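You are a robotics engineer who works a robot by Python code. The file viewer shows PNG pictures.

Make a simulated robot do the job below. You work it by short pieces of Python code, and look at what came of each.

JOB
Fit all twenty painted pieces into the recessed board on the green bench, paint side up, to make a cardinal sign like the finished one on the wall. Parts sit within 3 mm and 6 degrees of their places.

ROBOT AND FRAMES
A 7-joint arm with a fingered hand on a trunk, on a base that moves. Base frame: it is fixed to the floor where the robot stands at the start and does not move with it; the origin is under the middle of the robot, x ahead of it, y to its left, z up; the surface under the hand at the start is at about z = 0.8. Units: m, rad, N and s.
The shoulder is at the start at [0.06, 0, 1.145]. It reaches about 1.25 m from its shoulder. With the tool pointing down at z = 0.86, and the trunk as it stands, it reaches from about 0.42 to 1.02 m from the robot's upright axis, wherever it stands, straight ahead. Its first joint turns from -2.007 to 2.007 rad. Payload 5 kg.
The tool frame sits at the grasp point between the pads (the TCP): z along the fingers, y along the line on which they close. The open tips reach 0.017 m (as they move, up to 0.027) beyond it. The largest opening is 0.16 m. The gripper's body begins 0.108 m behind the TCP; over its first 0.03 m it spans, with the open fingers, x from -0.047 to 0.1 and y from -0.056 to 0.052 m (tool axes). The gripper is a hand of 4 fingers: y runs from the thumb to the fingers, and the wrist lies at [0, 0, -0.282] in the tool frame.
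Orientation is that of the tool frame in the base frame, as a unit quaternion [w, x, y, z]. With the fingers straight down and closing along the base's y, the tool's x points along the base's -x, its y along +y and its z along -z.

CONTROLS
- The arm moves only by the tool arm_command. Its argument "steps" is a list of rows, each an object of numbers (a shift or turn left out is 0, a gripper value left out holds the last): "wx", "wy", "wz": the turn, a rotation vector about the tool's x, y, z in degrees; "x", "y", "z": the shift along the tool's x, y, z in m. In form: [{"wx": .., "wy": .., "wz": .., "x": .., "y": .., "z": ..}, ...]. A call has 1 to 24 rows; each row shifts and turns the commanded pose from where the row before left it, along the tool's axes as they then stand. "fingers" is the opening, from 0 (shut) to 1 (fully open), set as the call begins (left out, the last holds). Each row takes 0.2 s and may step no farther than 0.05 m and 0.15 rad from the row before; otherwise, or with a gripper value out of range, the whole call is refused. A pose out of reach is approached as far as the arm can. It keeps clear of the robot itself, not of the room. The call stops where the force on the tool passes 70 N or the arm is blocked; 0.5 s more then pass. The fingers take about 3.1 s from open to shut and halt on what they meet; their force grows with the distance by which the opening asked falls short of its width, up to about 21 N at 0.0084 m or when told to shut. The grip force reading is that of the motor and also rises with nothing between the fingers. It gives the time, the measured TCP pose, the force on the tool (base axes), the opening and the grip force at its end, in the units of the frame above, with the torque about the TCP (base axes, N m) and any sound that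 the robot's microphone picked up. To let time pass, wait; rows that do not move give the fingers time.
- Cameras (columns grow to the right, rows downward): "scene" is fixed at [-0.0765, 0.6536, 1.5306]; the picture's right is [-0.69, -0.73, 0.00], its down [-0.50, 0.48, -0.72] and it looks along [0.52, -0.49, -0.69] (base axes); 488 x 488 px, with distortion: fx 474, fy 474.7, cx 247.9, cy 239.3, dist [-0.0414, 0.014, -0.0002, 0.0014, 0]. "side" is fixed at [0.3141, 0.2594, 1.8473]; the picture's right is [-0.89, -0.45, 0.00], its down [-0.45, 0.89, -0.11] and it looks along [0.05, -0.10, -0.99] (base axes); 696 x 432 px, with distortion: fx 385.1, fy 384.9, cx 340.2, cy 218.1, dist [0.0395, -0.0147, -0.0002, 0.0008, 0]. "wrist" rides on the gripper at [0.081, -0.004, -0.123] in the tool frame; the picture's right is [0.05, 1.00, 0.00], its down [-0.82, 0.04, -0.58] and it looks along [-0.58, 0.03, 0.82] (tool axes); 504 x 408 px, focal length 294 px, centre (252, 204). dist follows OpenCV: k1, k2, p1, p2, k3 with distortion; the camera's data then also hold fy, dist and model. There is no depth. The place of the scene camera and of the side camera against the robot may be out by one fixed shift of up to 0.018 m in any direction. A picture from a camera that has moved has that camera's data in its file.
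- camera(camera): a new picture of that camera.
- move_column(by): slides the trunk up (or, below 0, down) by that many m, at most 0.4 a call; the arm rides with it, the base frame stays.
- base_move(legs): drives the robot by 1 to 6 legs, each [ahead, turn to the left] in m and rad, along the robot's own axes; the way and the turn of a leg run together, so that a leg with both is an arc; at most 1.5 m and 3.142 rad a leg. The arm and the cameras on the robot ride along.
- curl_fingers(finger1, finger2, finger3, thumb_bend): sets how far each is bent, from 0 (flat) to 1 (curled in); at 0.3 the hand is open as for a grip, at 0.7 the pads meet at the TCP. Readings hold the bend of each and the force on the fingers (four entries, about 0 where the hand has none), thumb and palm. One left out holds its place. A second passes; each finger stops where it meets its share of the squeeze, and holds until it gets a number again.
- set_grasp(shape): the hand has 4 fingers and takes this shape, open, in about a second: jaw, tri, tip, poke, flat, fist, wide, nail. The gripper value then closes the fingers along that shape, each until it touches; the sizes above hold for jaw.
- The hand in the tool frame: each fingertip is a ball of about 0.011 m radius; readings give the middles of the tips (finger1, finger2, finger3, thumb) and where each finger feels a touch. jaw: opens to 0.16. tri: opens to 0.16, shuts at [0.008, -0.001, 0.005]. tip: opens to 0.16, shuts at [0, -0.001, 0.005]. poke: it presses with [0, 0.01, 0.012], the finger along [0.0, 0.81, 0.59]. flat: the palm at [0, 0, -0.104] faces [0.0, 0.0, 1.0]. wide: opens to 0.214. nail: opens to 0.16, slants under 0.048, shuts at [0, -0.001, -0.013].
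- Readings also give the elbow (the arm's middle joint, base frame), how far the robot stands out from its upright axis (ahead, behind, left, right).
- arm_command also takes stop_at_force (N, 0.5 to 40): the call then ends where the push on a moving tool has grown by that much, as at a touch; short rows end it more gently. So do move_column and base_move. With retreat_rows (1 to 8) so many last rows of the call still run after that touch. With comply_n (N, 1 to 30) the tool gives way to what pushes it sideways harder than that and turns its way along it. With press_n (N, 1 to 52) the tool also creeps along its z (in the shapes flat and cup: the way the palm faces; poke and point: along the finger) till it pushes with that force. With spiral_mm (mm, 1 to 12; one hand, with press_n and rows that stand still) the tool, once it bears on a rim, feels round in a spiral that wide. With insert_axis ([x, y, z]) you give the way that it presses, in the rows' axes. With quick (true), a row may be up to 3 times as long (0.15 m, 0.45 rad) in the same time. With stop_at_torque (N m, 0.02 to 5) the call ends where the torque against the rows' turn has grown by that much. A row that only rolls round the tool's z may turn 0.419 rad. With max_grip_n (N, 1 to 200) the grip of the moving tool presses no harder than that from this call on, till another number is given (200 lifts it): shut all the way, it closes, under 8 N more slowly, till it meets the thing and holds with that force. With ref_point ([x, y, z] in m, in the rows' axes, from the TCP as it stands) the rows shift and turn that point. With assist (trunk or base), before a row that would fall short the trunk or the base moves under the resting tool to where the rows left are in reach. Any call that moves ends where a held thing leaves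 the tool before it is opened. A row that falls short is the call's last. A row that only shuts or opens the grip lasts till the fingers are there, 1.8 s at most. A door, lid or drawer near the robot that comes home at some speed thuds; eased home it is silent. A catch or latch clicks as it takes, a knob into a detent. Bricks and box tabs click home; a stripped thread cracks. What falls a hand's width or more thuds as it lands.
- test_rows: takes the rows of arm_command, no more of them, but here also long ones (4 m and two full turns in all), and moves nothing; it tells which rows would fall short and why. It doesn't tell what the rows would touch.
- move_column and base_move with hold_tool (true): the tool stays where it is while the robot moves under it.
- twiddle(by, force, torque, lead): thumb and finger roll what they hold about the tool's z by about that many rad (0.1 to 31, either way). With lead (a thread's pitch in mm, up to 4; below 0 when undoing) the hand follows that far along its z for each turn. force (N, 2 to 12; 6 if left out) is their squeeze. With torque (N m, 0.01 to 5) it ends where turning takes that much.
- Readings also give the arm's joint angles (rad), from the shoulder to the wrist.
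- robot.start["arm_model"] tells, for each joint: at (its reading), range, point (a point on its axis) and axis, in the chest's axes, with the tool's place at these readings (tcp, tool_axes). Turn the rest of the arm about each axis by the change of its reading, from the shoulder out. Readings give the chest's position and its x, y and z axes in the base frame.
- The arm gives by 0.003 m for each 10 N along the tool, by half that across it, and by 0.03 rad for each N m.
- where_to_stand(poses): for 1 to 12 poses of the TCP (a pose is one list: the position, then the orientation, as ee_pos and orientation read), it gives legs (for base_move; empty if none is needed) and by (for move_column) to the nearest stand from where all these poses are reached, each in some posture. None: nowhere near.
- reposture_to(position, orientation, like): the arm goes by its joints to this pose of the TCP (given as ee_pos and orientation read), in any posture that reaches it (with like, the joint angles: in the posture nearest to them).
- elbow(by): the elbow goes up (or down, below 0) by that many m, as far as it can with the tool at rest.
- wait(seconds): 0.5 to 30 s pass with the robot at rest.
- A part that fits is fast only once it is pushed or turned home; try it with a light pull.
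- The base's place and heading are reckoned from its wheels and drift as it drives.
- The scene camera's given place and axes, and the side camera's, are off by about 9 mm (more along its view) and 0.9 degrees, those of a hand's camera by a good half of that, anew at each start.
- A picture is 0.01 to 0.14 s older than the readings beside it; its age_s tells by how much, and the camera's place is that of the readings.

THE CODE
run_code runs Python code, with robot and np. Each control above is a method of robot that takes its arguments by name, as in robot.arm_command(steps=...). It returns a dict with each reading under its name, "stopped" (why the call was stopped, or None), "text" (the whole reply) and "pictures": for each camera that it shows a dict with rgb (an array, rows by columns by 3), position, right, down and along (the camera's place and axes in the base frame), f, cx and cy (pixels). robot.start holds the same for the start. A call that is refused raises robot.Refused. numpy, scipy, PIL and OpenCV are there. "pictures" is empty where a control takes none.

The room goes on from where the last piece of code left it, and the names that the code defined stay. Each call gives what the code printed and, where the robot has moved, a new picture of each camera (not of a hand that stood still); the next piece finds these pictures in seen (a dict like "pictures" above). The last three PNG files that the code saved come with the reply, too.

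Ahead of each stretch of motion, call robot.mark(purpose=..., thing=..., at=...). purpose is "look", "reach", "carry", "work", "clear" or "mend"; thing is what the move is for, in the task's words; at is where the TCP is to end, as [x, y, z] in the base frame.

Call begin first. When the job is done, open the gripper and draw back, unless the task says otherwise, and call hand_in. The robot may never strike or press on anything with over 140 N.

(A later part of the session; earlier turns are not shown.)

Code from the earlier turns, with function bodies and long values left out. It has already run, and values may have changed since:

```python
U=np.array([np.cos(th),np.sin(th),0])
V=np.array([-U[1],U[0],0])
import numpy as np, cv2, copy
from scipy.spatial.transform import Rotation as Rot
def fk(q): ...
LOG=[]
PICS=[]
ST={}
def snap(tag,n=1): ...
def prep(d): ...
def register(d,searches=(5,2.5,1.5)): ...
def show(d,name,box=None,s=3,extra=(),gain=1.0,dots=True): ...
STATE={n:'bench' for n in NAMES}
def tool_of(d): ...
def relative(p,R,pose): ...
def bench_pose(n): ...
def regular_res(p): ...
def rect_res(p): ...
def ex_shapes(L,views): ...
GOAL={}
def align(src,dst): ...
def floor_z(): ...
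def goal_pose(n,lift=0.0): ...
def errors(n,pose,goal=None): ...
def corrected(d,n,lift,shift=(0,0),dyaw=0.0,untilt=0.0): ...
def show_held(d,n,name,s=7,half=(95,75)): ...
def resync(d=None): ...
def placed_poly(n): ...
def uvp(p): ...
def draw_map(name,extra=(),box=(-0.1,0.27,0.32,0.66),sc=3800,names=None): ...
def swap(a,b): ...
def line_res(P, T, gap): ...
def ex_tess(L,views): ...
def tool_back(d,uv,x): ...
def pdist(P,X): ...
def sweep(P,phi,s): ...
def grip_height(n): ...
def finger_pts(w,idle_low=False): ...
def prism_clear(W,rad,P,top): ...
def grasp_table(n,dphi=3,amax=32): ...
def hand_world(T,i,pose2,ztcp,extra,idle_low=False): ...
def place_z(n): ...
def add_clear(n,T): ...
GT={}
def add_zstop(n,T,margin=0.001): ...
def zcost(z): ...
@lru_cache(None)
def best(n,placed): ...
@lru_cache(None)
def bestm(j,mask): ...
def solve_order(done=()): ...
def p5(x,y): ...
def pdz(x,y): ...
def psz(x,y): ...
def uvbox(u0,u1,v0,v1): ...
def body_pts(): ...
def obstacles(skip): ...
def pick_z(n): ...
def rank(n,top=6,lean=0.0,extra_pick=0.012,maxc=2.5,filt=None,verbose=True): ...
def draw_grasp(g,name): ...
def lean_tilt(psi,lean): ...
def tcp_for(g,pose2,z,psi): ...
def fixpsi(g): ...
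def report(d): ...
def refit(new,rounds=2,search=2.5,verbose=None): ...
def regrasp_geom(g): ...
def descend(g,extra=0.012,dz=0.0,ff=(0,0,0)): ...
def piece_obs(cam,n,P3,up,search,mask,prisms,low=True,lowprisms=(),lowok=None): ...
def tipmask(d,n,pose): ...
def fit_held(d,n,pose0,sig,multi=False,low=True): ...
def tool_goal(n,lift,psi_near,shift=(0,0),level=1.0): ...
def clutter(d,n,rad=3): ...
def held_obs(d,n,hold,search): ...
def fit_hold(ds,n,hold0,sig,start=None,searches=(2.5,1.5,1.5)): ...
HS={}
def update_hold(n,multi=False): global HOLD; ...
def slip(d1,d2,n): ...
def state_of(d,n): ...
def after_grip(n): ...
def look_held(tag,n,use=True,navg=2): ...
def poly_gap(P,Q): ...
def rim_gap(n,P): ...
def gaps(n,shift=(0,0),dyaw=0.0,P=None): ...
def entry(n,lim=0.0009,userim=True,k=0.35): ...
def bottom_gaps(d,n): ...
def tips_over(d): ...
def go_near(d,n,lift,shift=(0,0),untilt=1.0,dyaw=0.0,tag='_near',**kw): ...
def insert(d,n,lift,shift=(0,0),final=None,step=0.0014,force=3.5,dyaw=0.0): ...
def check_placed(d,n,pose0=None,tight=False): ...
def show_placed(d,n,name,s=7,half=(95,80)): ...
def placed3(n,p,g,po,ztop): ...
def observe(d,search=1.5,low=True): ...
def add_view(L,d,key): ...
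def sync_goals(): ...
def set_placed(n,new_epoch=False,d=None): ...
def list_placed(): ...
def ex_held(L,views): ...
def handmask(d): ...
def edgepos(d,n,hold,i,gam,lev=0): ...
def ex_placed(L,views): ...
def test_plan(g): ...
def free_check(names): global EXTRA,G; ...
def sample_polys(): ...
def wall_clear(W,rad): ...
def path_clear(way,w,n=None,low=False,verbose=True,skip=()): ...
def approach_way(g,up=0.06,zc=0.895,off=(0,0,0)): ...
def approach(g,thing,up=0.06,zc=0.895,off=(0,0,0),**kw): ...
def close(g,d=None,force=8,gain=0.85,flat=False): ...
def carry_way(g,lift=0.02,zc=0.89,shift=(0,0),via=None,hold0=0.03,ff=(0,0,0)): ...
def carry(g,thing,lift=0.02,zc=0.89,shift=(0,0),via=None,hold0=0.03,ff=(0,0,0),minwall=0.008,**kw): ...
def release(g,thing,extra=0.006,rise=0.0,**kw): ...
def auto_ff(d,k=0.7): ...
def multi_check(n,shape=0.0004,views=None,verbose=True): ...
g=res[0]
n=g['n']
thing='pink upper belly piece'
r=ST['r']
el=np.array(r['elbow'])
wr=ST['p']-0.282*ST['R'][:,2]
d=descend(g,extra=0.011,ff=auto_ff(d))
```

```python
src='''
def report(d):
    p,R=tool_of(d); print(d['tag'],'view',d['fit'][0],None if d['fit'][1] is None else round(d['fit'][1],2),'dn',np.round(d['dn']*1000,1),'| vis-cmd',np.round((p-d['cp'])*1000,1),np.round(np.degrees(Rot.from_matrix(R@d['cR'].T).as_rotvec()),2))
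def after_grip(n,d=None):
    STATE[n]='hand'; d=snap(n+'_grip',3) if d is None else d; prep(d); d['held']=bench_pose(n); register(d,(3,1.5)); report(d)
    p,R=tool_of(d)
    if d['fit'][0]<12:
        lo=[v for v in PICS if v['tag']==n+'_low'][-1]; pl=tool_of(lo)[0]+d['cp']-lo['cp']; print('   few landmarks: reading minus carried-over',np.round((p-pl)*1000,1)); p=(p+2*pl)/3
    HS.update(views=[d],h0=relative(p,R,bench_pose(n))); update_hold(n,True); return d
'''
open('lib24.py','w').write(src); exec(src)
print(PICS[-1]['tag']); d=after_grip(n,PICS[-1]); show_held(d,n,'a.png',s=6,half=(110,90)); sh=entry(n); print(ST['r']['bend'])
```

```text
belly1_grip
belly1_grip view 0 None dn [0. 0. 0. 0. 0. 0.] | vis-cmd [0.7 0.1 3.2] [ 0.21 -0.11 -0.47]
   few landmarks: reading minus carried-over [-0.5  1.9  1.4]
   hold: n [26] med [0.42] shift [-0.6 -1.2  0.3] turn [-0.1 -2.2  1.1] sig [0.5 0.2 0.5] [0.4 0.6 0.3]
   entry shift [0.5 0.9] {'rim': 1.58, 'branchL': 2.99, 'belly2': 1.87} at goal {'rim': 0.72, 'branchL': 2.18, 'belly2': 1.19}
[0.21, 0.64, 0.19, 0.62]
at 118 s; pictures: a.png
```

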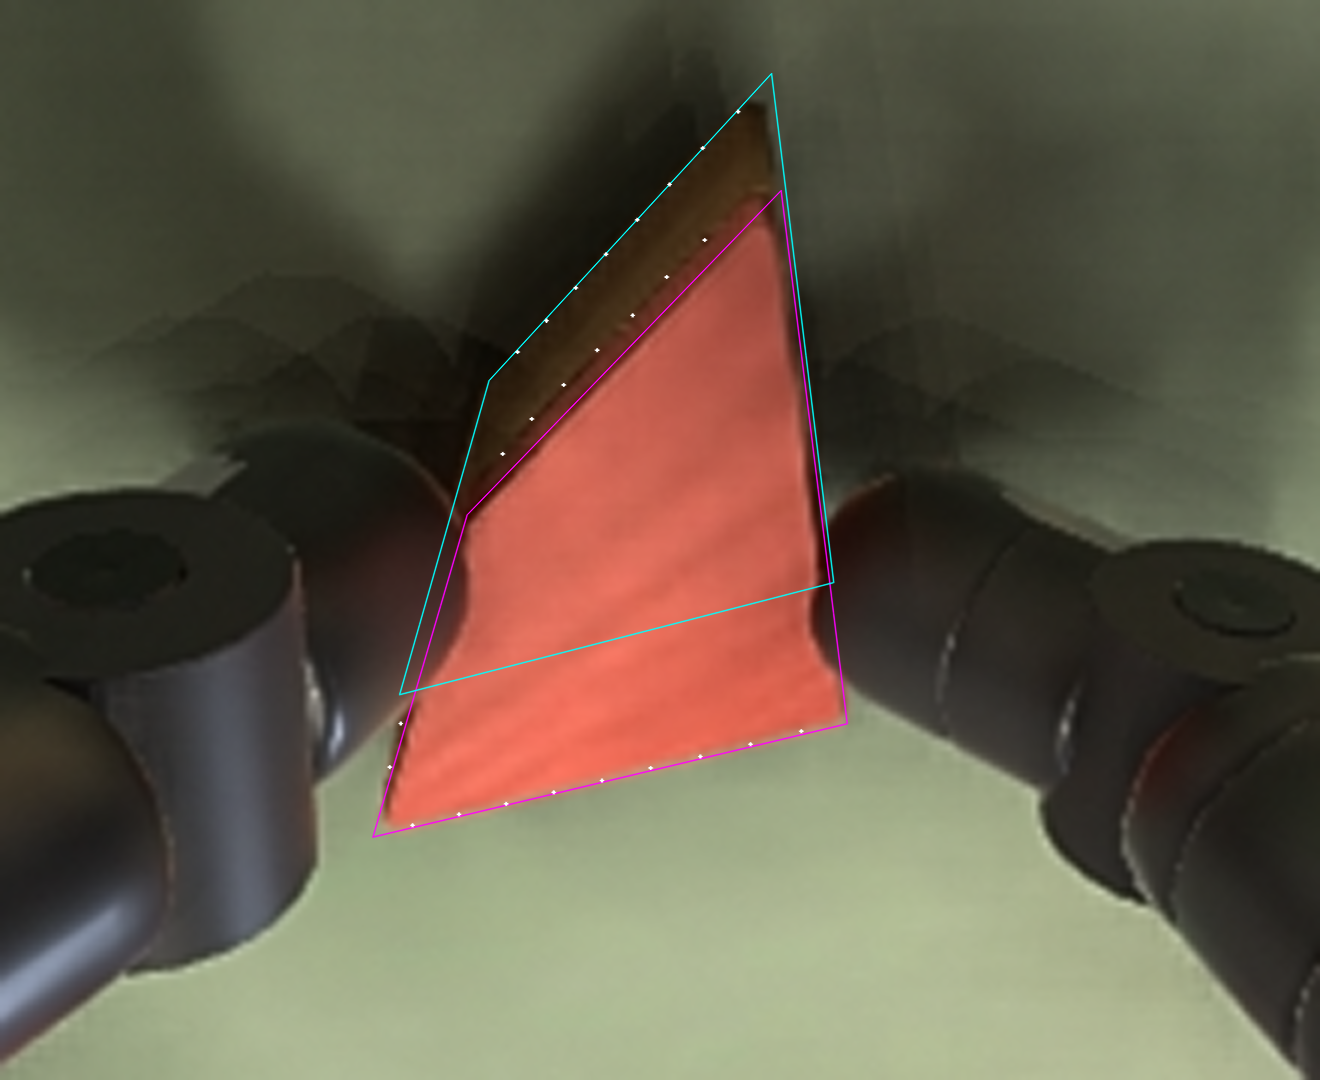

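```python
sh=np.array([0.0004,0.0008]); d=carry(g,thing,lift=0.026,shift=sh,minwall=0.011); L=refit([d],rounds=1); update_hold(n); state_of(d,n); show_held(d,n,'a.png',s=6,half=(110,90))
```

```text
path of 17 rows, opening 33: fingers-wall 14 (row 1), body-wall 20 (row 1), things 7.9 (beak, row 2)
t 121.3 p [0.4256, 0.1909, 0.8643] yaw 171.0 err mm [-1.3 -0.6  1.7] deg [ 0.23  0.09 -0.63] F [-0.3, -0.4, -0.4] w 0.0283 ff [0.1, 7.3, 0.1, 0.2, 7.2, 0.0] tips [-0.0002  0.0239  0.0055] [ 0.     -0.0279  0.004 ] q7 0.403  
    touch [None, [-0.0015, 0.0152, 0.0068], None, [-0.0022, -0.0179, 0.0046]]
   bend [0.27, 0.64, 0.23, 0.62]
belly1_hover view 139 0.49 dn [ 0.2 -0.3  0.1  0.7 -1.3 -0.6] | vis-cmd [-0.7 -0.   1.1] [ 0.26  0.08 -0.58]
   last picture alone: n [20] med [0.58] shift [-0.13 -0.03  0.04] turn [0.1 0.4 0.2]
   hold: n [27, 19] med [0.47, 0.44] shift [-0.9 -1.3  0.5] turn [ 0.  -1.9  1.2] sig [0.4 0.2 0.4] [0.3 0.5 0.2]
   OFF mm [-0.51  1.11] yaw -0.61 tilt [ 0.4 -0.2] height 26.9 | view sig [0.09 0.05 0.04]
he [ 0.0006  0.0038  0.0033  0.0029  0.0036 -0.0005] [0.0001 0.0002 0.0002 0.0005 0.0006 0.0006]
zt [0.8009] zb [0.8174] dep [0.006] tp [0.0046] bias [0.1211]
belly1_hover [ 0.1 -0.2  0.2  0.8 -1.  -0.6] 163 0.29
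gaps [0.0007] [0.0001] worst shape [(0.9, 'wingD'), (1.0, 'bird'), (1.0, 'tailM'), (1.4, 'crest')]
   hold: n [27, 19] med [0.42, 0.43] shift [-0.8 -1.3  0.4] turn [-0.  -1.8  1.1] sig [0.4 0.2 0.4] [0.3 0.5 0.2]
   OFF mm [-0.47  1.1 ] yaw -0.54 tilt [ 0.3 -0.3] height 26.9 | view sig [0.09 0.05 0.04]
at 121 s; pictures: scene, wrist, side, a.png
```

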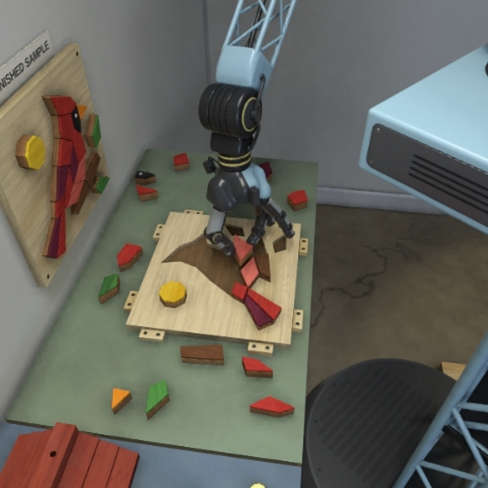

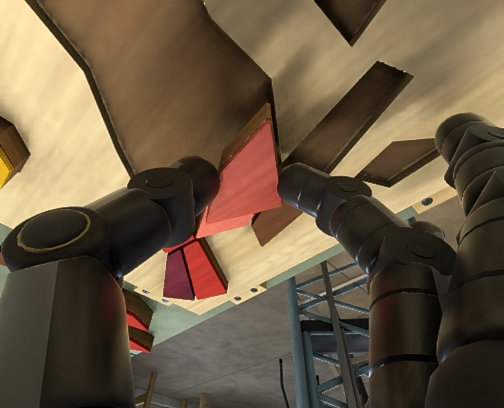

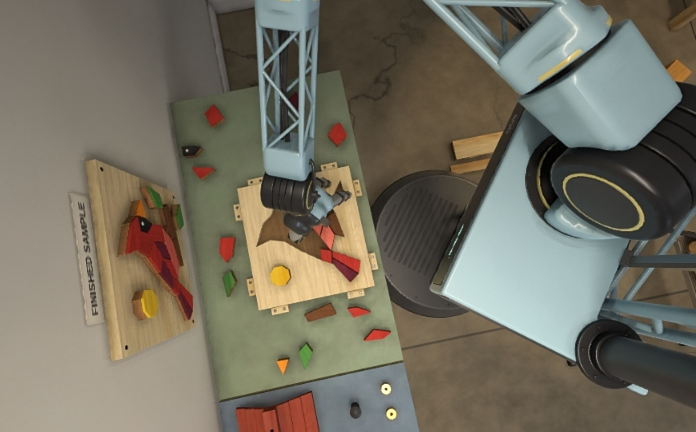

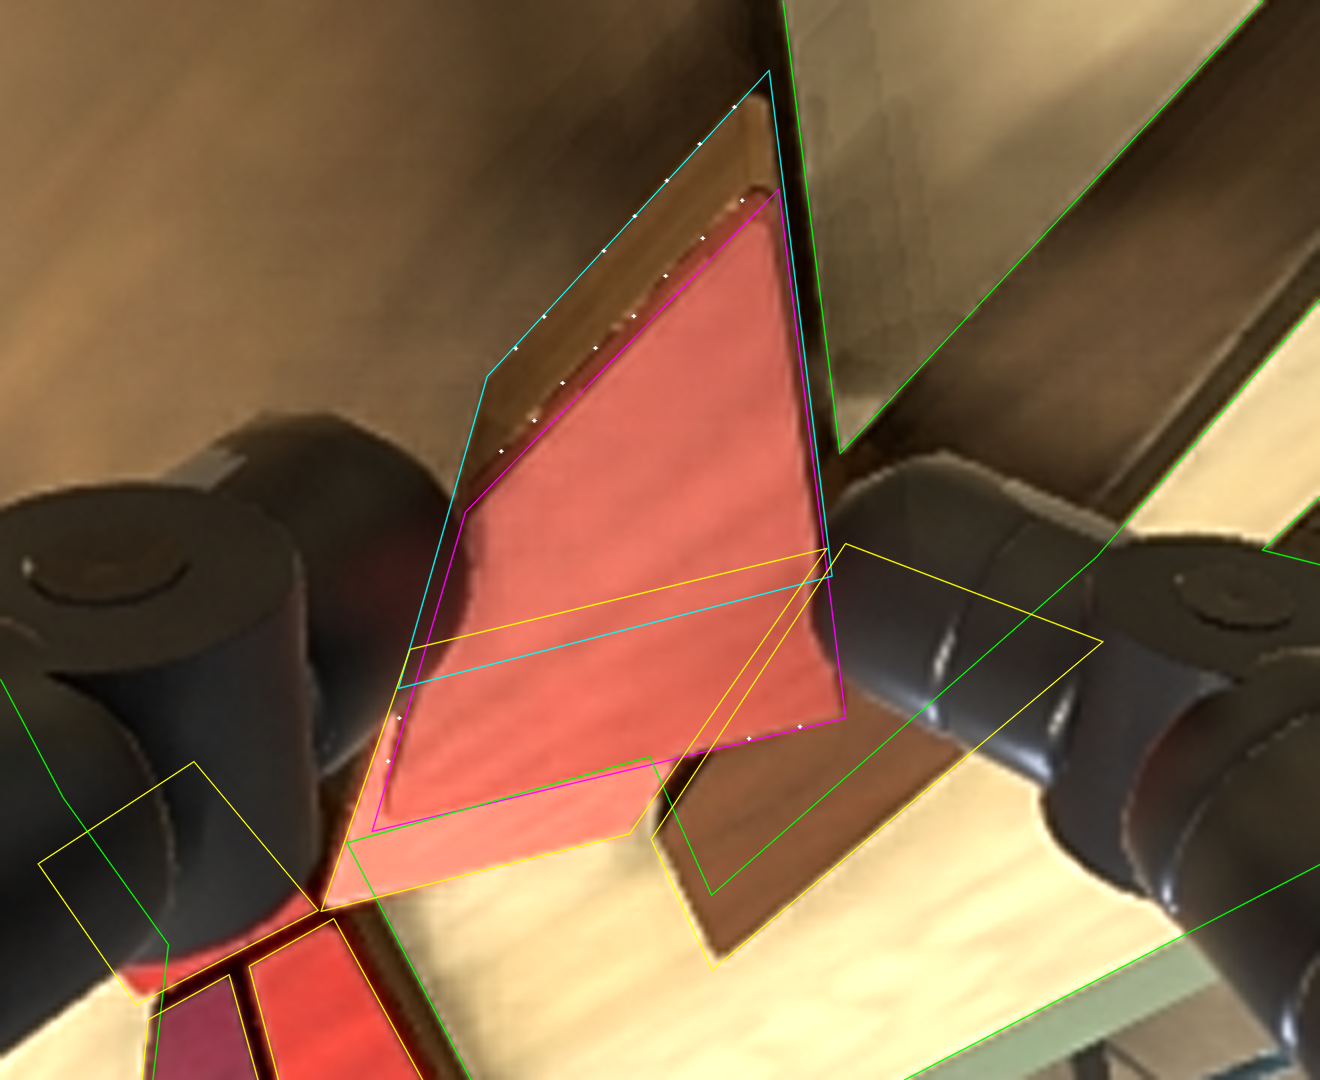

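```python
sh=np.array([0.0002,0.0006]); d=go_near(PICS[-1],n,0.0080,sh,untilt=0.5,stop_at_force=4); show_held(d,n,'a.png',s=6,half=(110,90))
```

```text
t 122.7 p [0.426, 0.1906, 0.8435] yaw 171.6 err mm [-1.6 -0.5 -0.2] deg [ 0.41 -0.04 -0.6 ] F [0.4, -0.8, -0.3] w 0.0283 ff [0.1, 7.2, 0.0, 0.1, 7.2, 0.0] tips [-0.0002  0.0239  0.0055] [ 0.     -0.0279  0.004 ] q7 0.405  
    touch [None, [-0.0027, 0.0146, 0.0064], None, [-0.0021, -0.018, 0.0037]]
belly1_near view 142 0.25 dn [-1.1  0.5  1.3 -0.   0.8 -0.9] | vis-cmd [-1.6  0.7  0.2] [ 0.35 -0.04 -0.63]
   last picture alone: n [21] med [0.41] shift [-0.12 -0.05  0.02] turn [0.1 0.2 0.1]
   hold: n [27, 19, 21] med [0.41, 0.35, 0.26] shift [-1.  -1.4  0.5] turn [-0.  -1.7  1.1] sig [0.4 0.2 0.4] [0.3 0.4 0.2]
   OFF mm [-0.72  1.38] yaw -0.05 tilt [ 0.2 -0.4] height 7.0 | view sig [0.08 0.04 0.03]
   gaps of the bottom {'rim': 2.1, 'branchL': 2.35, 'belly2': 0.82}
   tips over the board (finger, thumb) [9.0, 9.2]
at 123 s; pictures: scene, wrist, side, a.png
```

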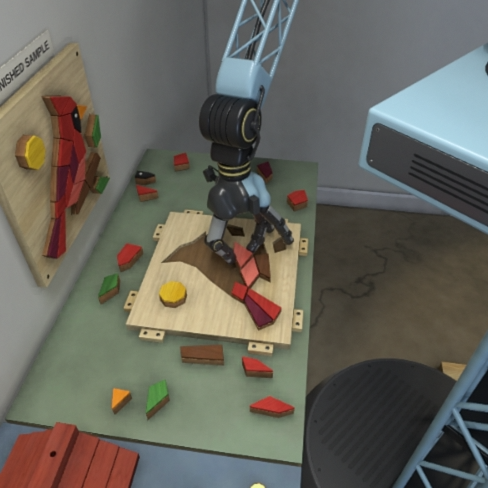

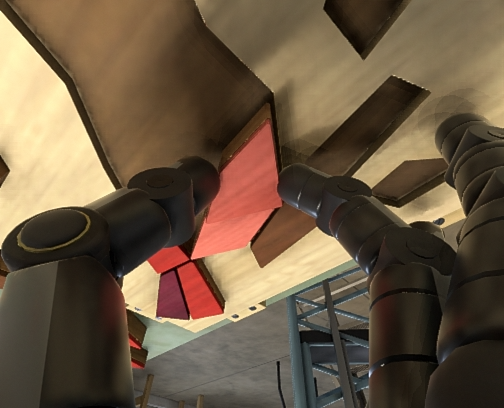

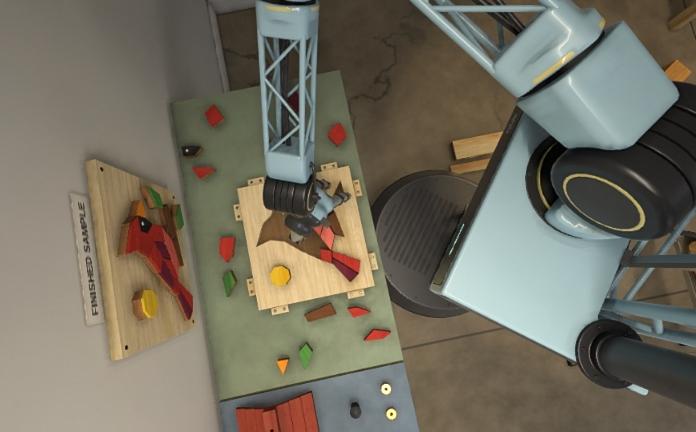

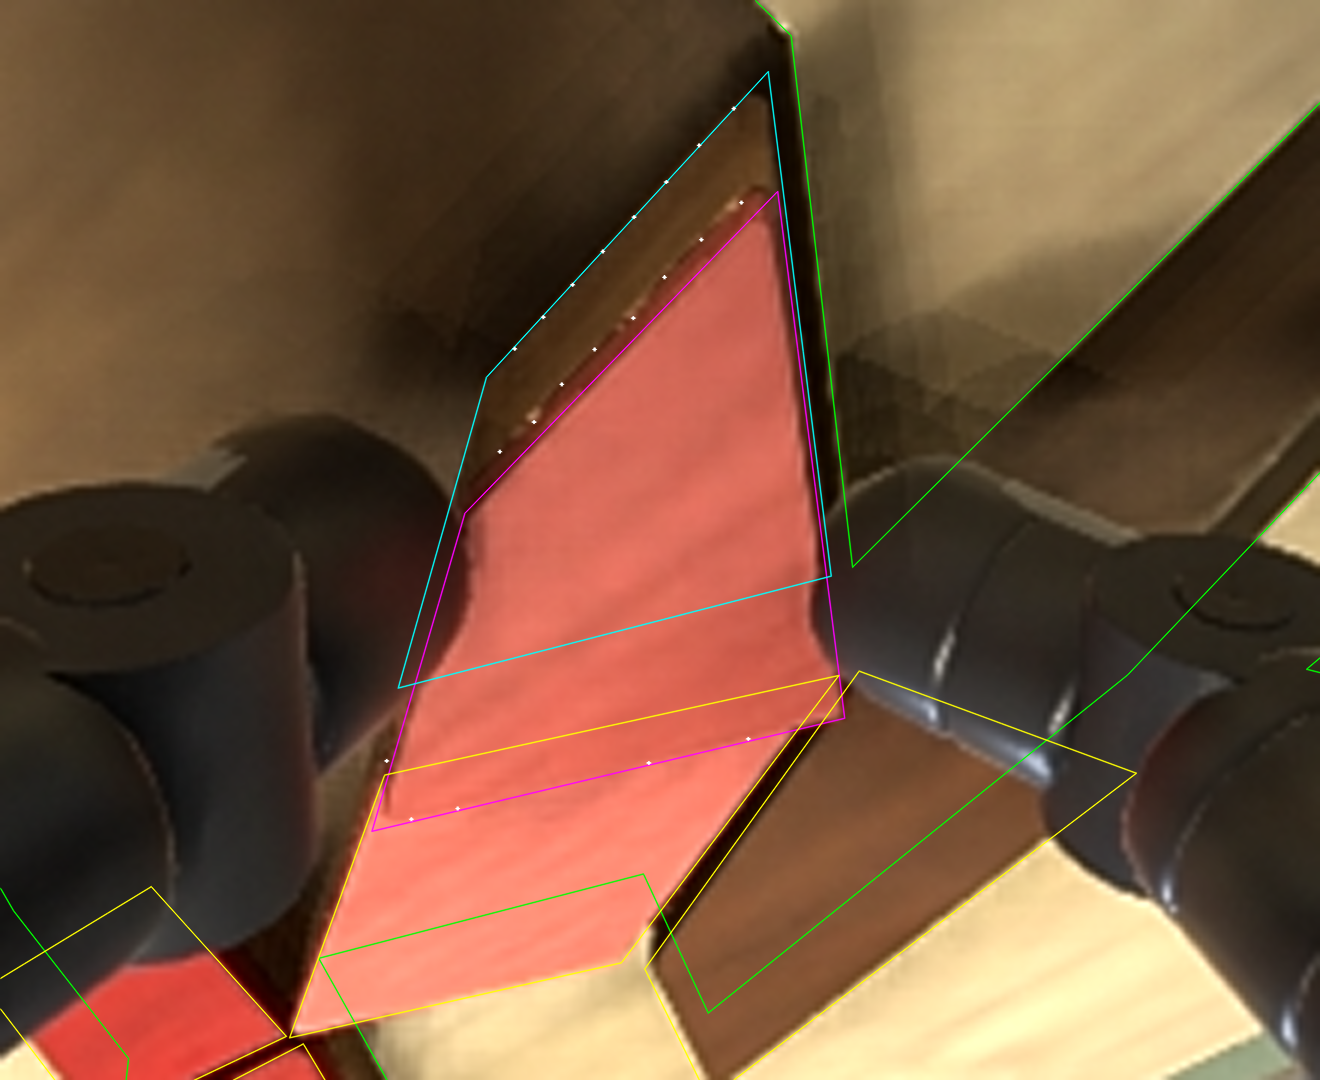

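```python
d=insert(PICS[-1],n,0.0002,(-0.0002,0.0007),final=(0.0,-0.0003)); show_held(d,n,'a.png',s=6,half=(110,90))
```

```text
t 124.5 p [0.4246, 0.1889, 0.8378] yaw 171.6 err mm [-3.7 -0.5  0.9] deg [ 0.41 -0.04 -0.65] F [0.4, -0.2, -0.5] w 0.0283 ff [0.0, 6.9, 0.1, 0.1, 7.6, 0.0] tips [-0.0002  0.0239  0.0055] [ 0.     -0.0279  0.004 ] q7 0.41  
    touch [None, [-0.0023, 0.0152, 0.0075], None, [-0.0023, -0.0181, 0.0038]]
   mean force [0.82, 0.49, 0.29]
belly1_in view 145 0.35 dn [ 0.1 -0.4  0.8  0.2  1.4 -1.6] | vis-cmd [-2.9  0.2  0.9] [ 0.37 -0.04 -0.73]
   last picture alone: n [9] med [0.62] shift [-1.59 -0.8  -0.07] turn [ 0.  -0.3 -0.4]
   OFF mm [-1.28 -0.7 ] yaw -0.10 tilt [ 0.3 -0.4] height 0.9 | view sig [0.07 0.04 0.03]
   gaps of the bottom {'rim': 0.03, 'branchL': 0.78, 'belly2': -0.14}
   tips over the board (finger, thumb) [2.8, 3.0]
at 125 s; pictures: scene, wrist, side, a.png
```

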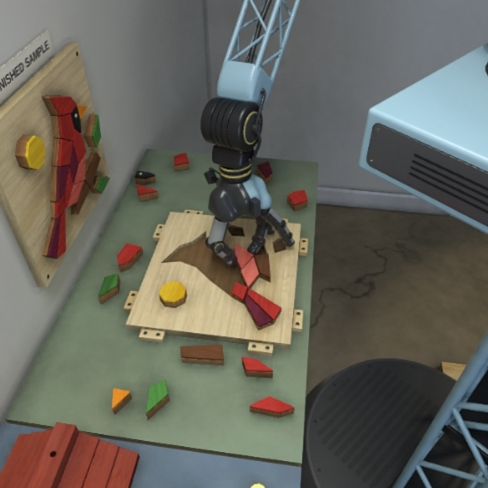

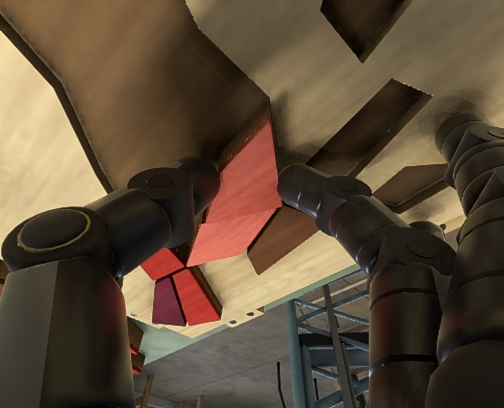

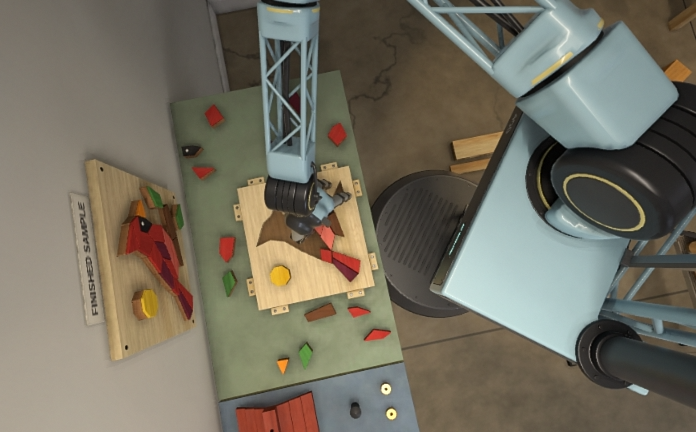

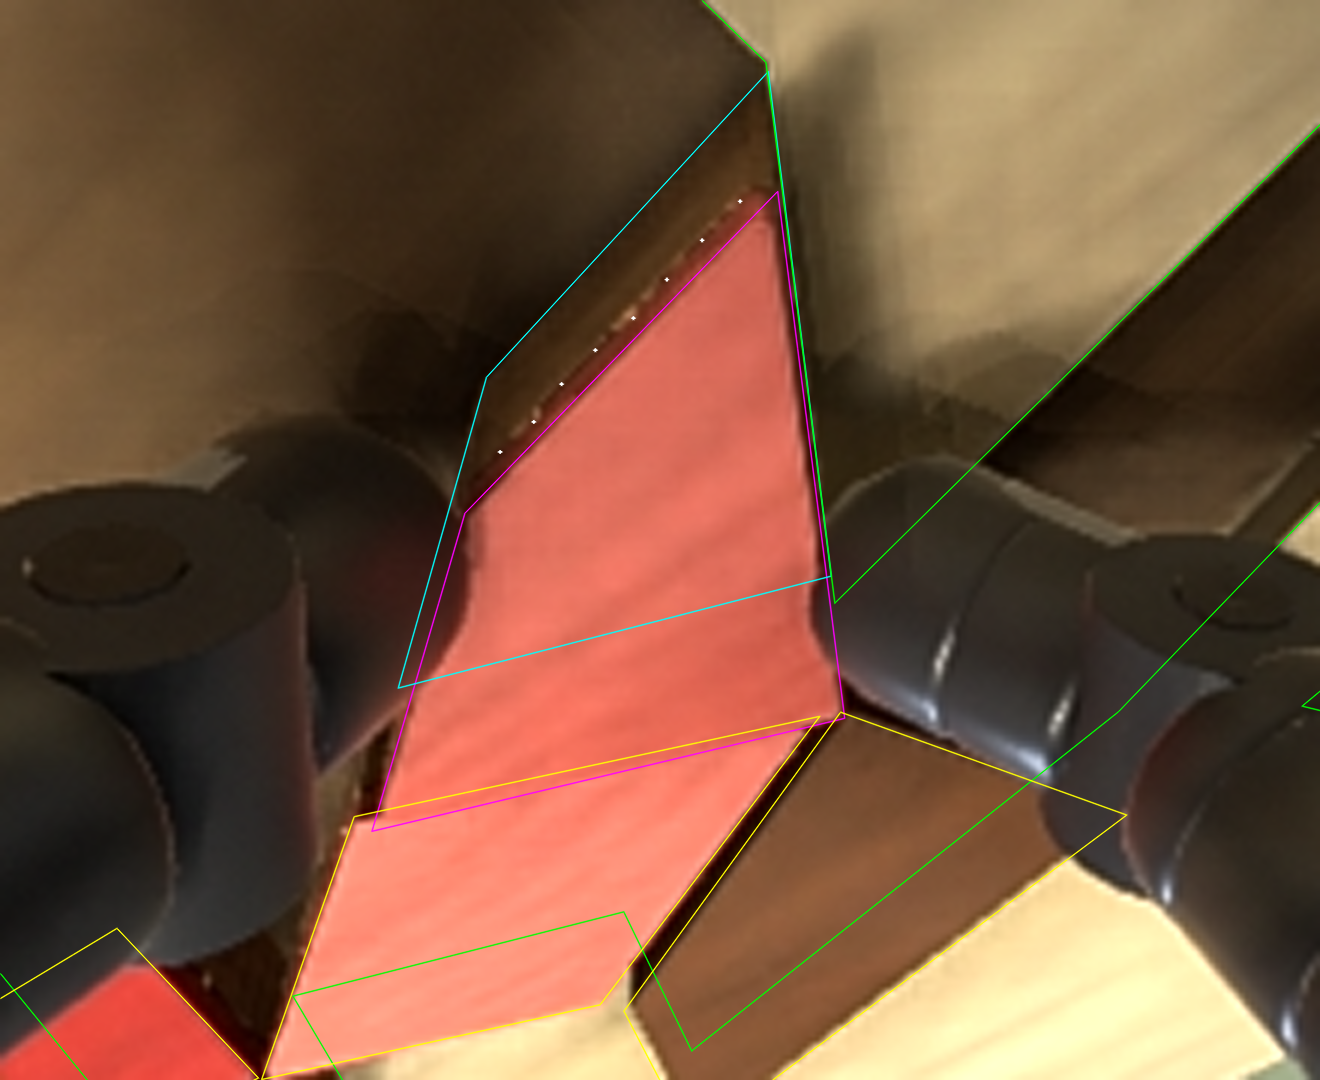

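```python
d=release(g,thing,extra=0.005); show_placed(d,n,'a.png',s=6,half=(110,90)); L=refit([d],rounds=1); list_placed()
for k in ('belly2','belly1'): multi_check(k)
res=rank('wingM')
```

```text
open to 0.0398
t 126.0 p [0.4245, 0.1888, 0.8378] yaw 171.6 err mm [-3.8 -0.6  0.9] deg [ 0.41 -0.04 -0.65] F [0.2, 0.1, 0.2] w 0.0394 ff [0.0, 0.0, 0.0, 0.0, 0.1, 0.1] tips [0.0001 0.0306 0.007 ] [ 0.     -0.033   0.0043] q7 0.41  
   bend [0.1, 0.6, 0.1, 0.6]
belly1_free view 154 0.39 dn [ 0.1 -0.3  0.8  0.2  1.2 -1.6] | vis-cmd [-3.   0.1  0.9] [ 0.35 -0.05 -0.69]
   free fit: n 21 med 0.66 off [-1.29 -0.18] yaw 0.48 tilt [-0.4 -2. ] height 0.5 sig [1.1 0.4 1.3] [0.5 1.3 0.5]
   flat fit: n 21 med 0.77 off [-1.97 -0.2 ] yaw -0.29 sig [0.08 0.1 ]
   gaps {'rim': 0.46, 'branchL': 0.35, 'belly2': -0.59}
he [ 0.0006  0.0038  0.0033  0.0029  0.0036 -0.0006] [0.0001 0.0002 0.0002 0.0005 0.0006 0.0006]
zt [0.8009] zb [0.8174] dep [0.006] tp [0.0046] bias [0.1257]
belly1_free [ 0.1 -0.4  0.7  0.2  1.1 -1.6] 196 0.36
gaps [0.0007] [0.0001] worst shape [(0.9, 'wingD'), (1.0, 'bird'), (1.0, 'tailM'), (1.4, 'crest')]
   belly2 [-0.46  1.36] -1.54 {'rim': 0.7, 'branchL': 1.3, 'tailR': 2.9, 'rump': 0.5, 'belly1': -0.5}
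   branchL [-0.62  0.4 ] 0.06 {'rim': 0.3, 'belly2': 1.3, 'belly1': 0.3}
   rump [1.49 0.3 ] -2.1 {'rim': -0.1, 'tailM': 2.8, 'tailR': 2.9, 'belly2': 0.5}
   belly1 [-1.79 -0.36] -0.23 {'rim': 0.3, 'branchL': 0.3, 'belly2': -0.5}
   tailR [-0.16 -0.43] -0.03 {'rim': 0.4, 'tailM': 2.5, 'rump': 2.9, 'belly2': 2.9}
   tailM [0.13 0.64] 0.08 {'rim': 0.1, 'tailR': 2.5, 'rump': 2.8}
   sun [-0.09  0.19] -0.04 {'rim': 0.5}
belly2    views 5 off [0.12 2.25] yaw -1.5 tilt [ 2.2 -2. ] +- [0.6 1. ] height 0.8+-0.3 corners [-0.   0.5  1.8  1.1] med 0.68
belly1    views 1 off [-1.72 -0.  ] yaw 0.7 tilt [-0.4 -2.2] +- [1.2 2.2] height 0.0+-2.1 corners [-0.3  1.5  0.4 -1.1] med 0.60
2.90 psi -30 -> -6 a 11 com 0 w 28.4 vd 21 19 zs 2.5 {'pick_wall': 205, 'pick': 68, 'pick_hi': 9, 'pick_lo': 13, 'place_wall': 178, 'place_hi': 5, 'place_lo': -12}
2.91 psi -30 -> -6 a 11 com 1 w 28.2 vd 22 18 zs 2.3 {'pick_wall': 205, 'pick': 67, 'pick_hi': 9, 'pick_lo': 12, 'place_wall': 179, 'place_hi': 5, 'place_lo': -13}
2.93 psi -27 -> -3 a 7 com 0 w 28.4 vd 22 21 zs 2.5 {'pick_wall': 206, 'pick': 67, 'pick_hi': 7, 'pick_lo': 12, 'place_wall': 182, 'place_hi': 5, 'place_lo': -12}
2.95 psi -30 -> -6 a 11 com 1 w 28.6 vd 20 20 zs 2.5 {'pick_wall': 204, 'pick': 68, 'pick_hi': 9, 'pick_lo': 13, 'place_wall': 178, 'place_hi': 5, 'place_lo': -12}
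2.95 psi -27 -> -3 a 7 com 1 w 28.2 vd 23 20 zs 2.5 {'pick_wall': 206, 'pick': 66, 'pick_hi': 6, 'pick_lo': 11, 'place_wall': 183, 'place_hi': 5, 'place_lo': -12}
2.96 psi -27 -> -3 a 7 com 1 w 28.6 vd 21 22 zs 2.4 {'pick_wall': 206, 'pick': 67, 'pick_hi': 7, 'pick_lo': 12, 'place_wall': 182, 'place_hi': 5, 'place_lo': -12}
at 126 s; pictures: scene, wrist, side, a.png
```

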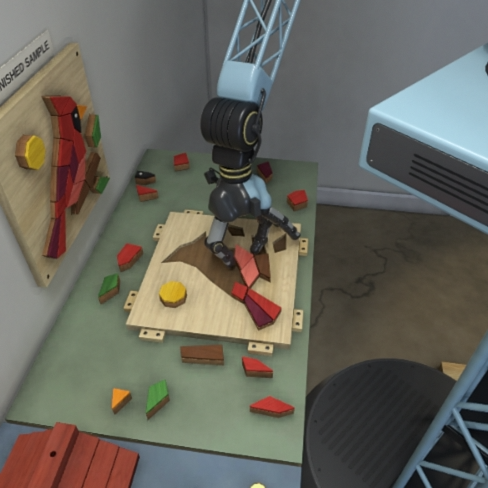

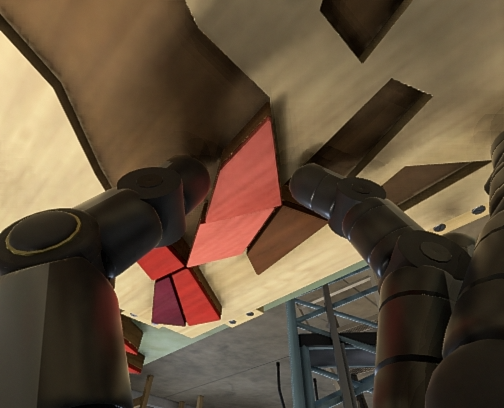

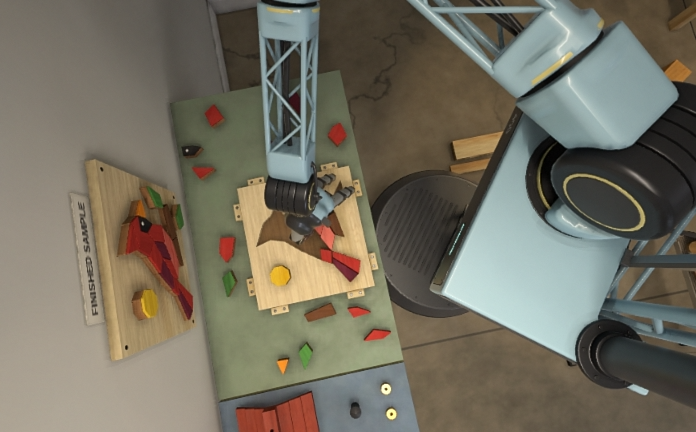

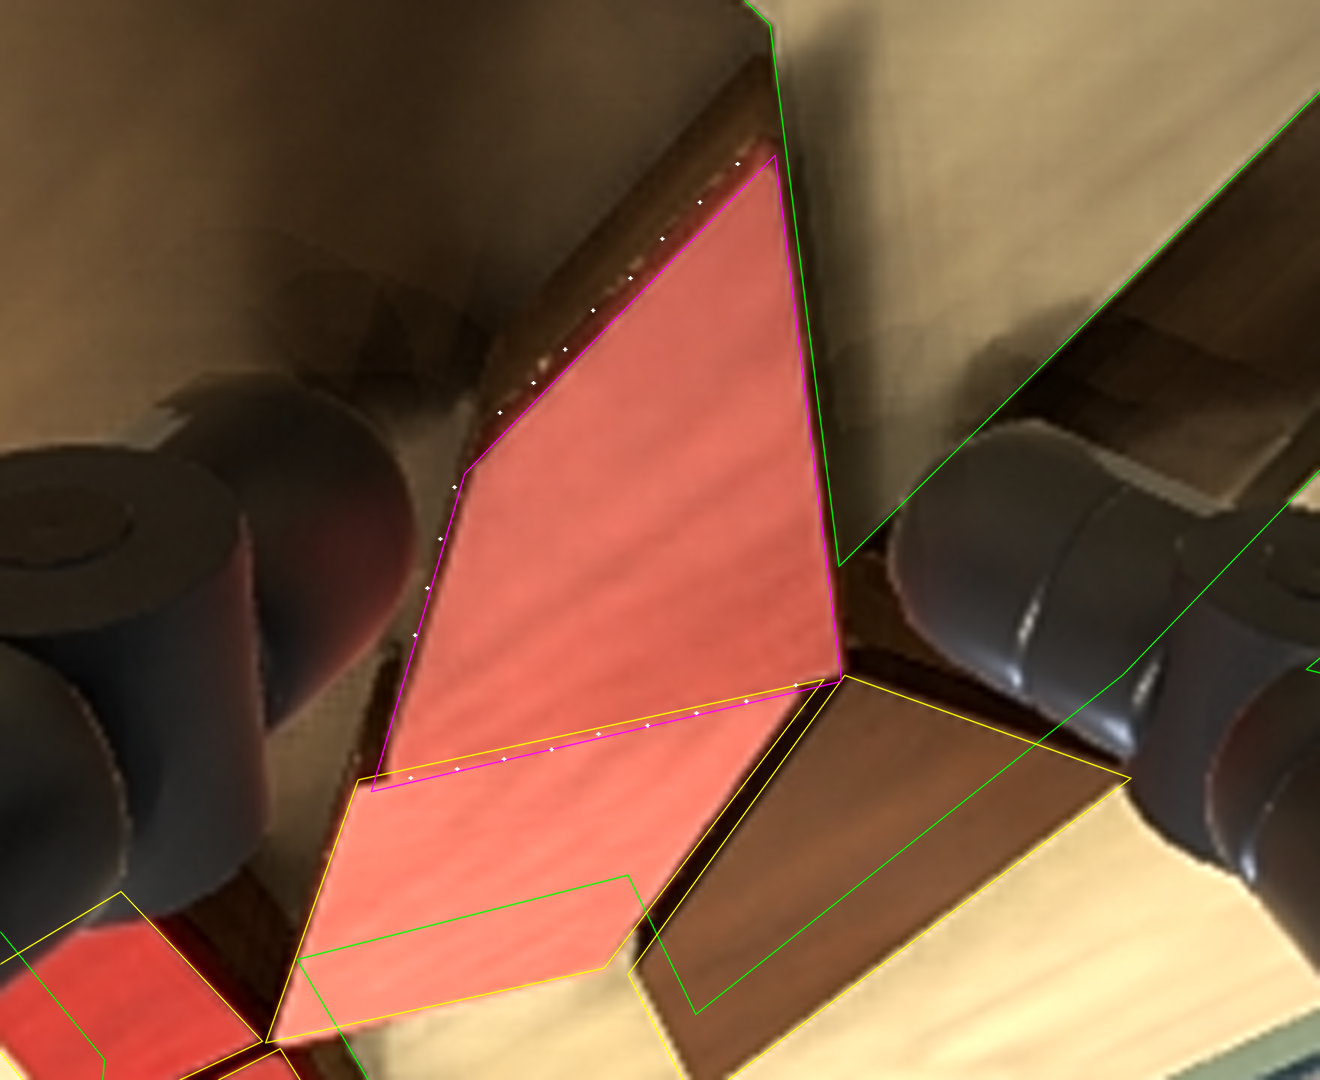

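```python
draw_grasp(res[0],'a.png')
r2=rank('wingM',filt=lambda T:np.abs(((T['psi']+np.degrees(GOAL['wingM'][2]))%360)-180)<60); draw_grasp(r2[0],'b.png')
T=GT['wingM']
for g_ in (res[0],r2[0]): print({m:round(T['zs'][m][g_['i']]*1000,1) for m in T['zs'] if STATE[m]=='placed'},T['z0'],{m:round(T['clr'][m][g_['i']]*1000,1) for m in T['clr'] if STATE[m]=='placed'})
```

```text
3.12 psi -204 -> -180 a 12 com 1 w 28.7 vd 23 23 zs 5.0 {'pick_wall': 264, 'pick': 66, 'pick_hi': 95, 'pick_lo': 83, 'place_wall': 206, 'place_hi': 21, 'place_lo': -4}
3.15 psi -204 -> -180 a 12 com 2 w 28.9 vd 24 22 zs 4.9 {'pick_wall': 264, 'pick': 66, 'pick_hi': 96, 'pick_lo': 84, 'place_wall': 206, 'place_hi': 20, 'place_lo': -4}
3.15 psi -204 -> -180 a 12 com 0 w 28.5 vd 22 24 zs 5.1 {'pick_wall': 265, 'pick': 66, 'pick_hi': 94, 'pick_lo': 82, 'place_wall': 207, 'place_hi': 21, 'place_lo': -4}
3.18 psi -210 -> -186 a 11 com 2 w 28.0 vd 17 23 zs 5.0 {'pick_wall': 263, 'pick': 67, 'pick_hi': 82, 'pick_lo': 70, 'place_wall': 214, 'place_hi': 26, 'place_lo': -2}
3.20 psi -207 -> -183 a 7 com 1 w 28.6 vd 22 21 zs 5.2 {'pick_wall': 263, 'pick': 67, 'pick_hi': 90, 'pick_lo': 78, 'place_wall': 209, 'place_hi': 23, 'place_lo': -4}
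3.21 psi -210 -> -186 a 11 com 1 w 28.2 vd 18 22 zs 5.2 {'pick_wall': 262, 'pick': 68, 'pick_hi': 83, 'pick_lo': 71, 'place_wall': 213, 'place_hi': 26, 'place_lo': -2}
{'belly2': np.float64(1.7), 'rump': np.float64(-1000.0), 'belly1': np.float64(2.5)} 0 {'belly2': np.float64(-0.3), 'branchL': np.float64(26.1), 'rump': np.float64(12.6), 'belly1': np.float64(-0.8), 'tailR': np.float64(34.8), 'tailM': np.float64(47.7), 'sun': np.float64(3.2)}
{'belly2': np.float64(2.8), 'rump': np.float64(-1000.0), 'belly1': np.float64(5.0)} 0 {'belly2': np.float64(-1.5), 'branchL': np.float64(17.8), 'rump': np.float64(16.8), 'belly1': np.float64(-3.6), 'tailR': np.float64(39.6), 'tailM': np.float64(52.4), 'sun': np.float64(28.8)}
at 126 s; pictures: a.png, b.png
```

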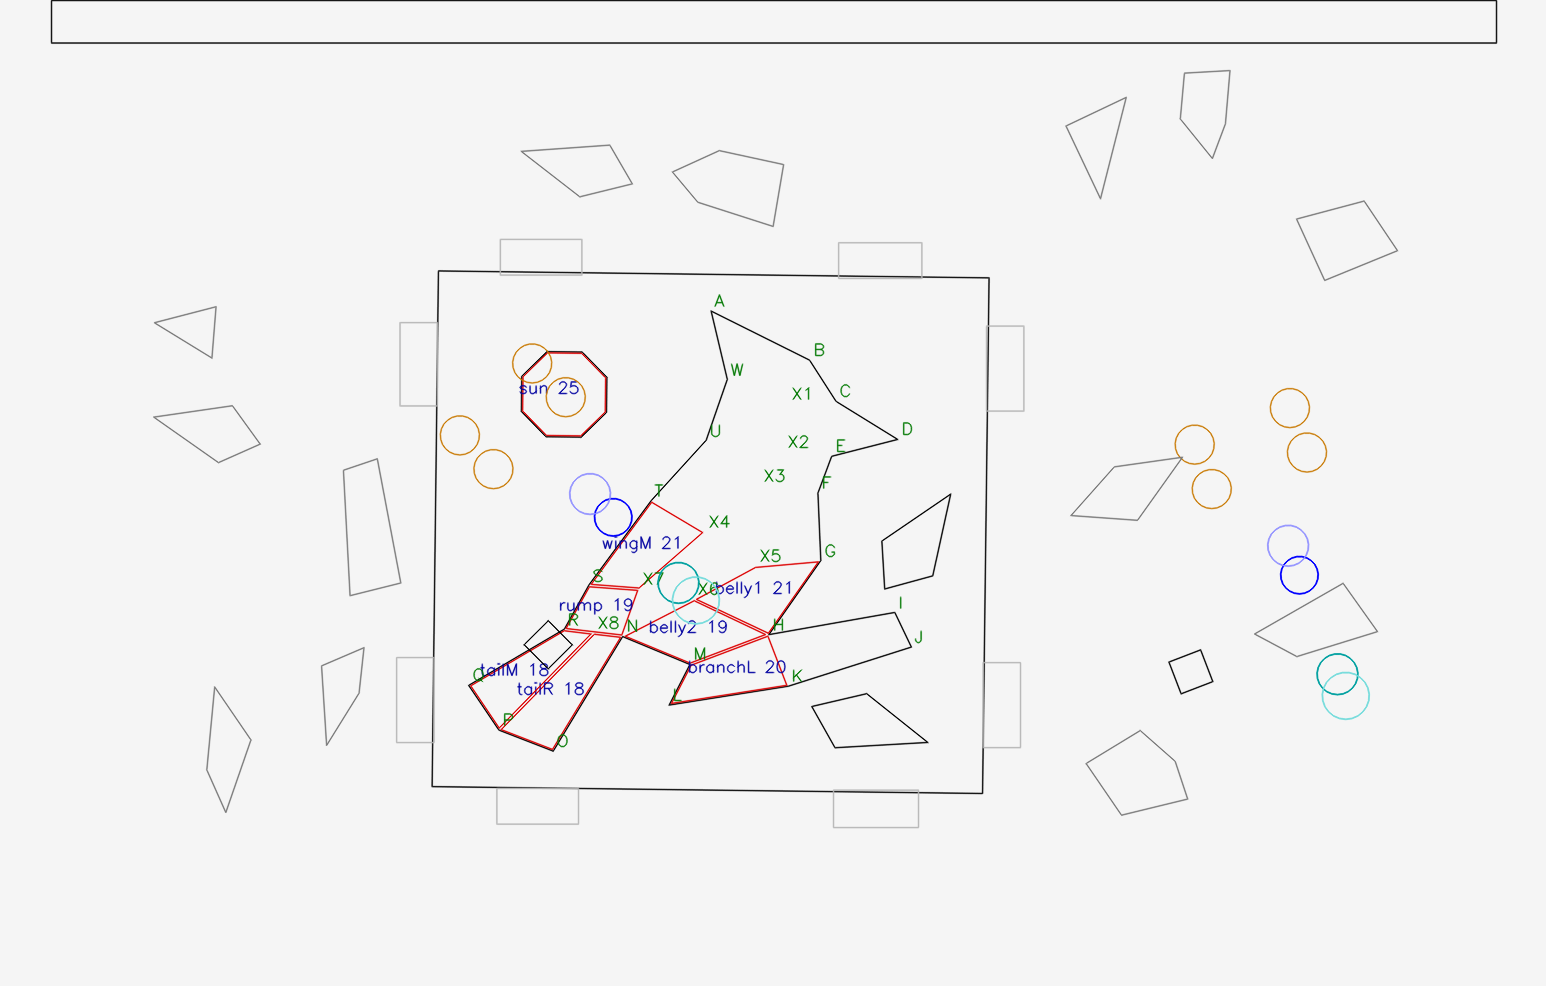

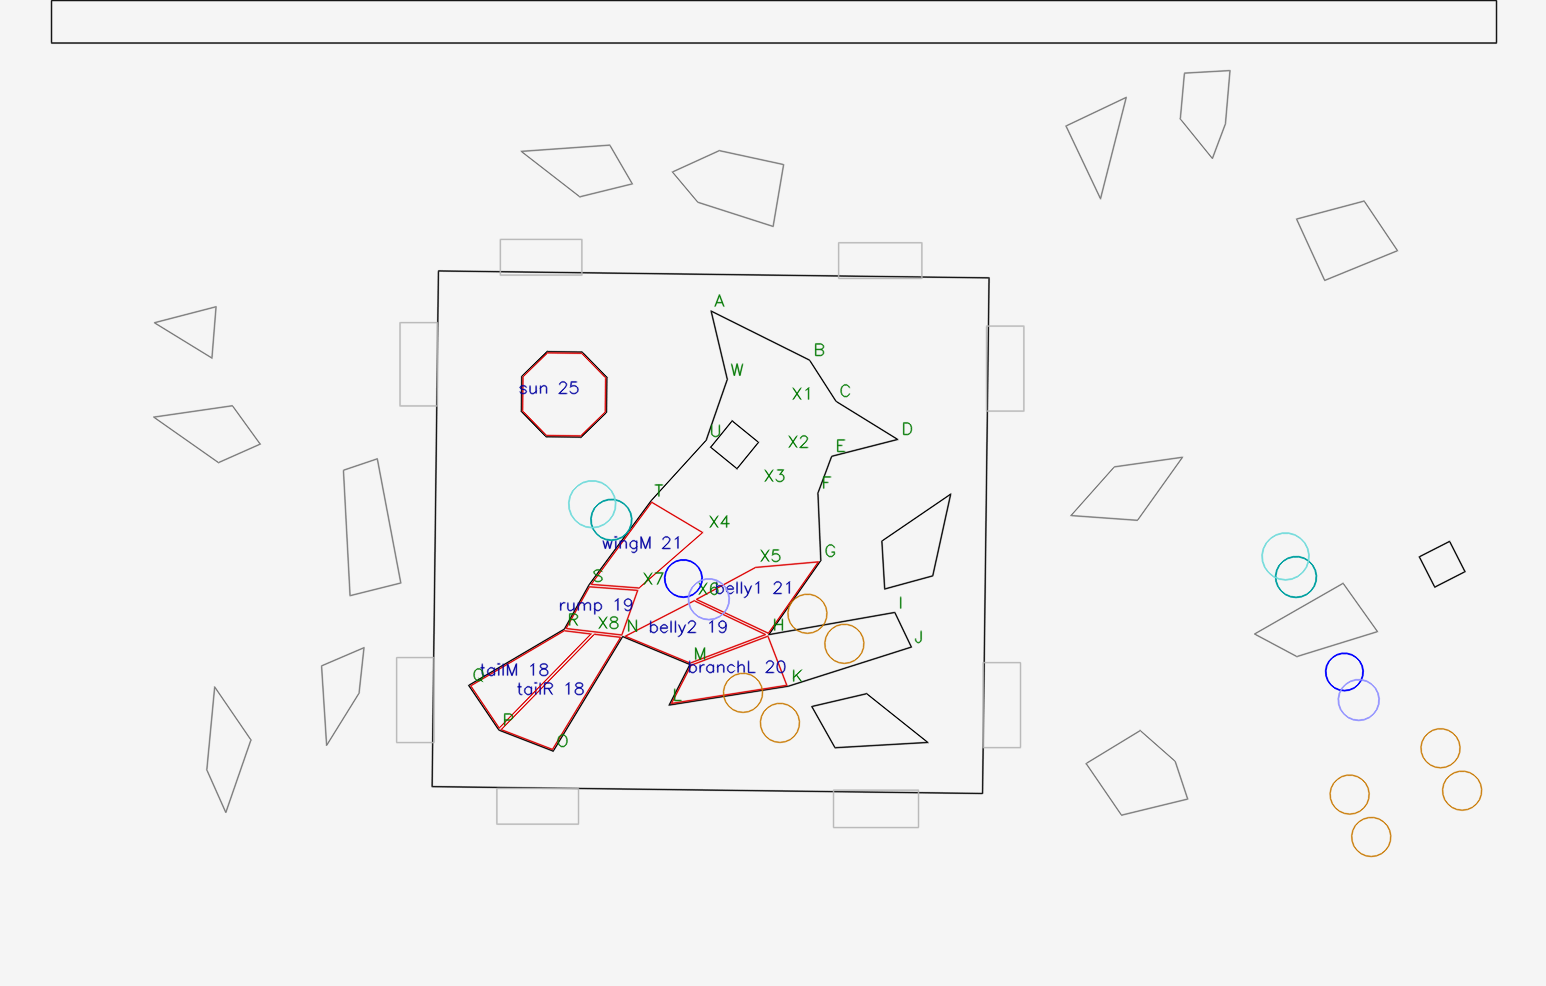

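```python
res=rank('wingM',lean=-7,top=4,filt=lambda T:np.abs(((T['psi']+np.degrees(GOAL['wingM'][2])+180)%360)-180)<60); g=res[0]; n=g['n']; thing='long maroon wing piece'; test_plan(g)
o=path_clear(approach_way(g)[1],0.040,n)
d=approach(g,thing); L=refit([d],rounds=2,search=3); show(d,'a.png'); list_placed()
```

```text
2.90 psi -30 -> -6 a 11 com 0 w 28.4 vd 21 19 zs 2.5 {'pick_wall': 206, 'pick': 66, 'pick_hi': 5, 'pick_lo': 13, 'place_wall': 180, 'place_hi': 9, 'place_lo': -9}
2.91 psi -30 -> -6 a 11 com 1 w 28.2 vd 22 18 zs 2.3 {'pick_wall': 206, 'pick': 65, 'pick_hi': 4, 'pick_lo': 12, 'place_wall': 181, 'place_hi': 8, 'place_lo': -9}
2.93 psi -27 -> -3 a 7 com 0 w 28.4 vd 22 21 zs 2.5 {'pick_wall': 207, 'pick': 65, 'pick_hi': 3, 'pick_lo': 12, 'place_wall': 184, 'place_hi': 9, 'place_lo': -9}
2.95 psi -30 -> -6 a 11 com 1 w 28.6 vd 20 20 zs 2.5 {'pick_wall': 205, 'pick': 66, 'pick_hi': 5, 'pick_lo': 13, 'place_wall': 180, 'place_hi': 9, 'place_lo': -9}
every row is in reach
   path of 22 rows, opening 40: fingers-wall 202 (row 17), body-wall 213 (row 6), things 23.3 (belly1, row 2)
t 130.9 p [0.6063, -0.0712, 0.8854] yaw -30.4 err mm [-3.9 -2.4 -0.4] deg [ 0.44 -0.13 -0.41] F [0.6, 0.4, 1.0] w 0.0391 ff [0.1, 0.1, 0.1, 0.1, 0.1, 0.0] tips [0.0001 0.0306 0.007 ] [-0.0002 -0.032   0.0046] q7 -2.686  
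wingM_pre view 45 0.44 dn [-1.3 -0.5 -0.6  1.4 -1.9 -3.6] | vis-cmd [-4.4 -2.2  0.1] [ 0.36  0.18 -0.32]
he [ 0.0006  0.0037  0.0033  0.0029  0.0037 -0.0009] [0.0001 0.0002 0.0002 0.0005 0.0006 0.0006]
zt [0.8009] zb [0.8174] dep [0.0059] tp [0.0046] bias [0.1255]
wingM_pre [-1.  -0.5 -0.4  0.9 -2.5 -3.4] 56 0.55
gaps [0.0007] [0.0001] worst shape [(0.9, 'wingM'), (1.0, 'bird'), (1.0, 'tailM'), (1.4, 'crest')]
   belly2 [-0.48  1.36] -1.54 {'rim': 0.6, 'branchL': 1.3, 'tailR': 2.8, 'rump': 0.4, 'belly1': -0.5}
   branchL [-0.63  0.4 ] 0.06 {'rim': 0.3, 'belly2': 1.3, 'belly1': 0.3}
   rump [1.48 0.29] -2.06 {'rim': -0.1, 'tailM': 2.8, 'tailR': 2.8, 'belly2': 0.4}
   belly1 [-1.81 -0.39] -0.24 {'rim': 0.3, 'branchL': 0.3, 'belly2': -0.5}
   tailR [-0.14 -0.44] -0.03 {'rim': 0.4, 'tailM': 2.5, 'rump': 2.8, 'belly2': 2.8}
   tailM [0.14 0.62] 0.08 {'rim': 0.1, 'tailR': 2.5, 'rump': 2.8}
   sun [-0.11  0.14] -0.03 {'rim': 0.6}
at 131 s; pictures: scene, wrist, side, a.png
```

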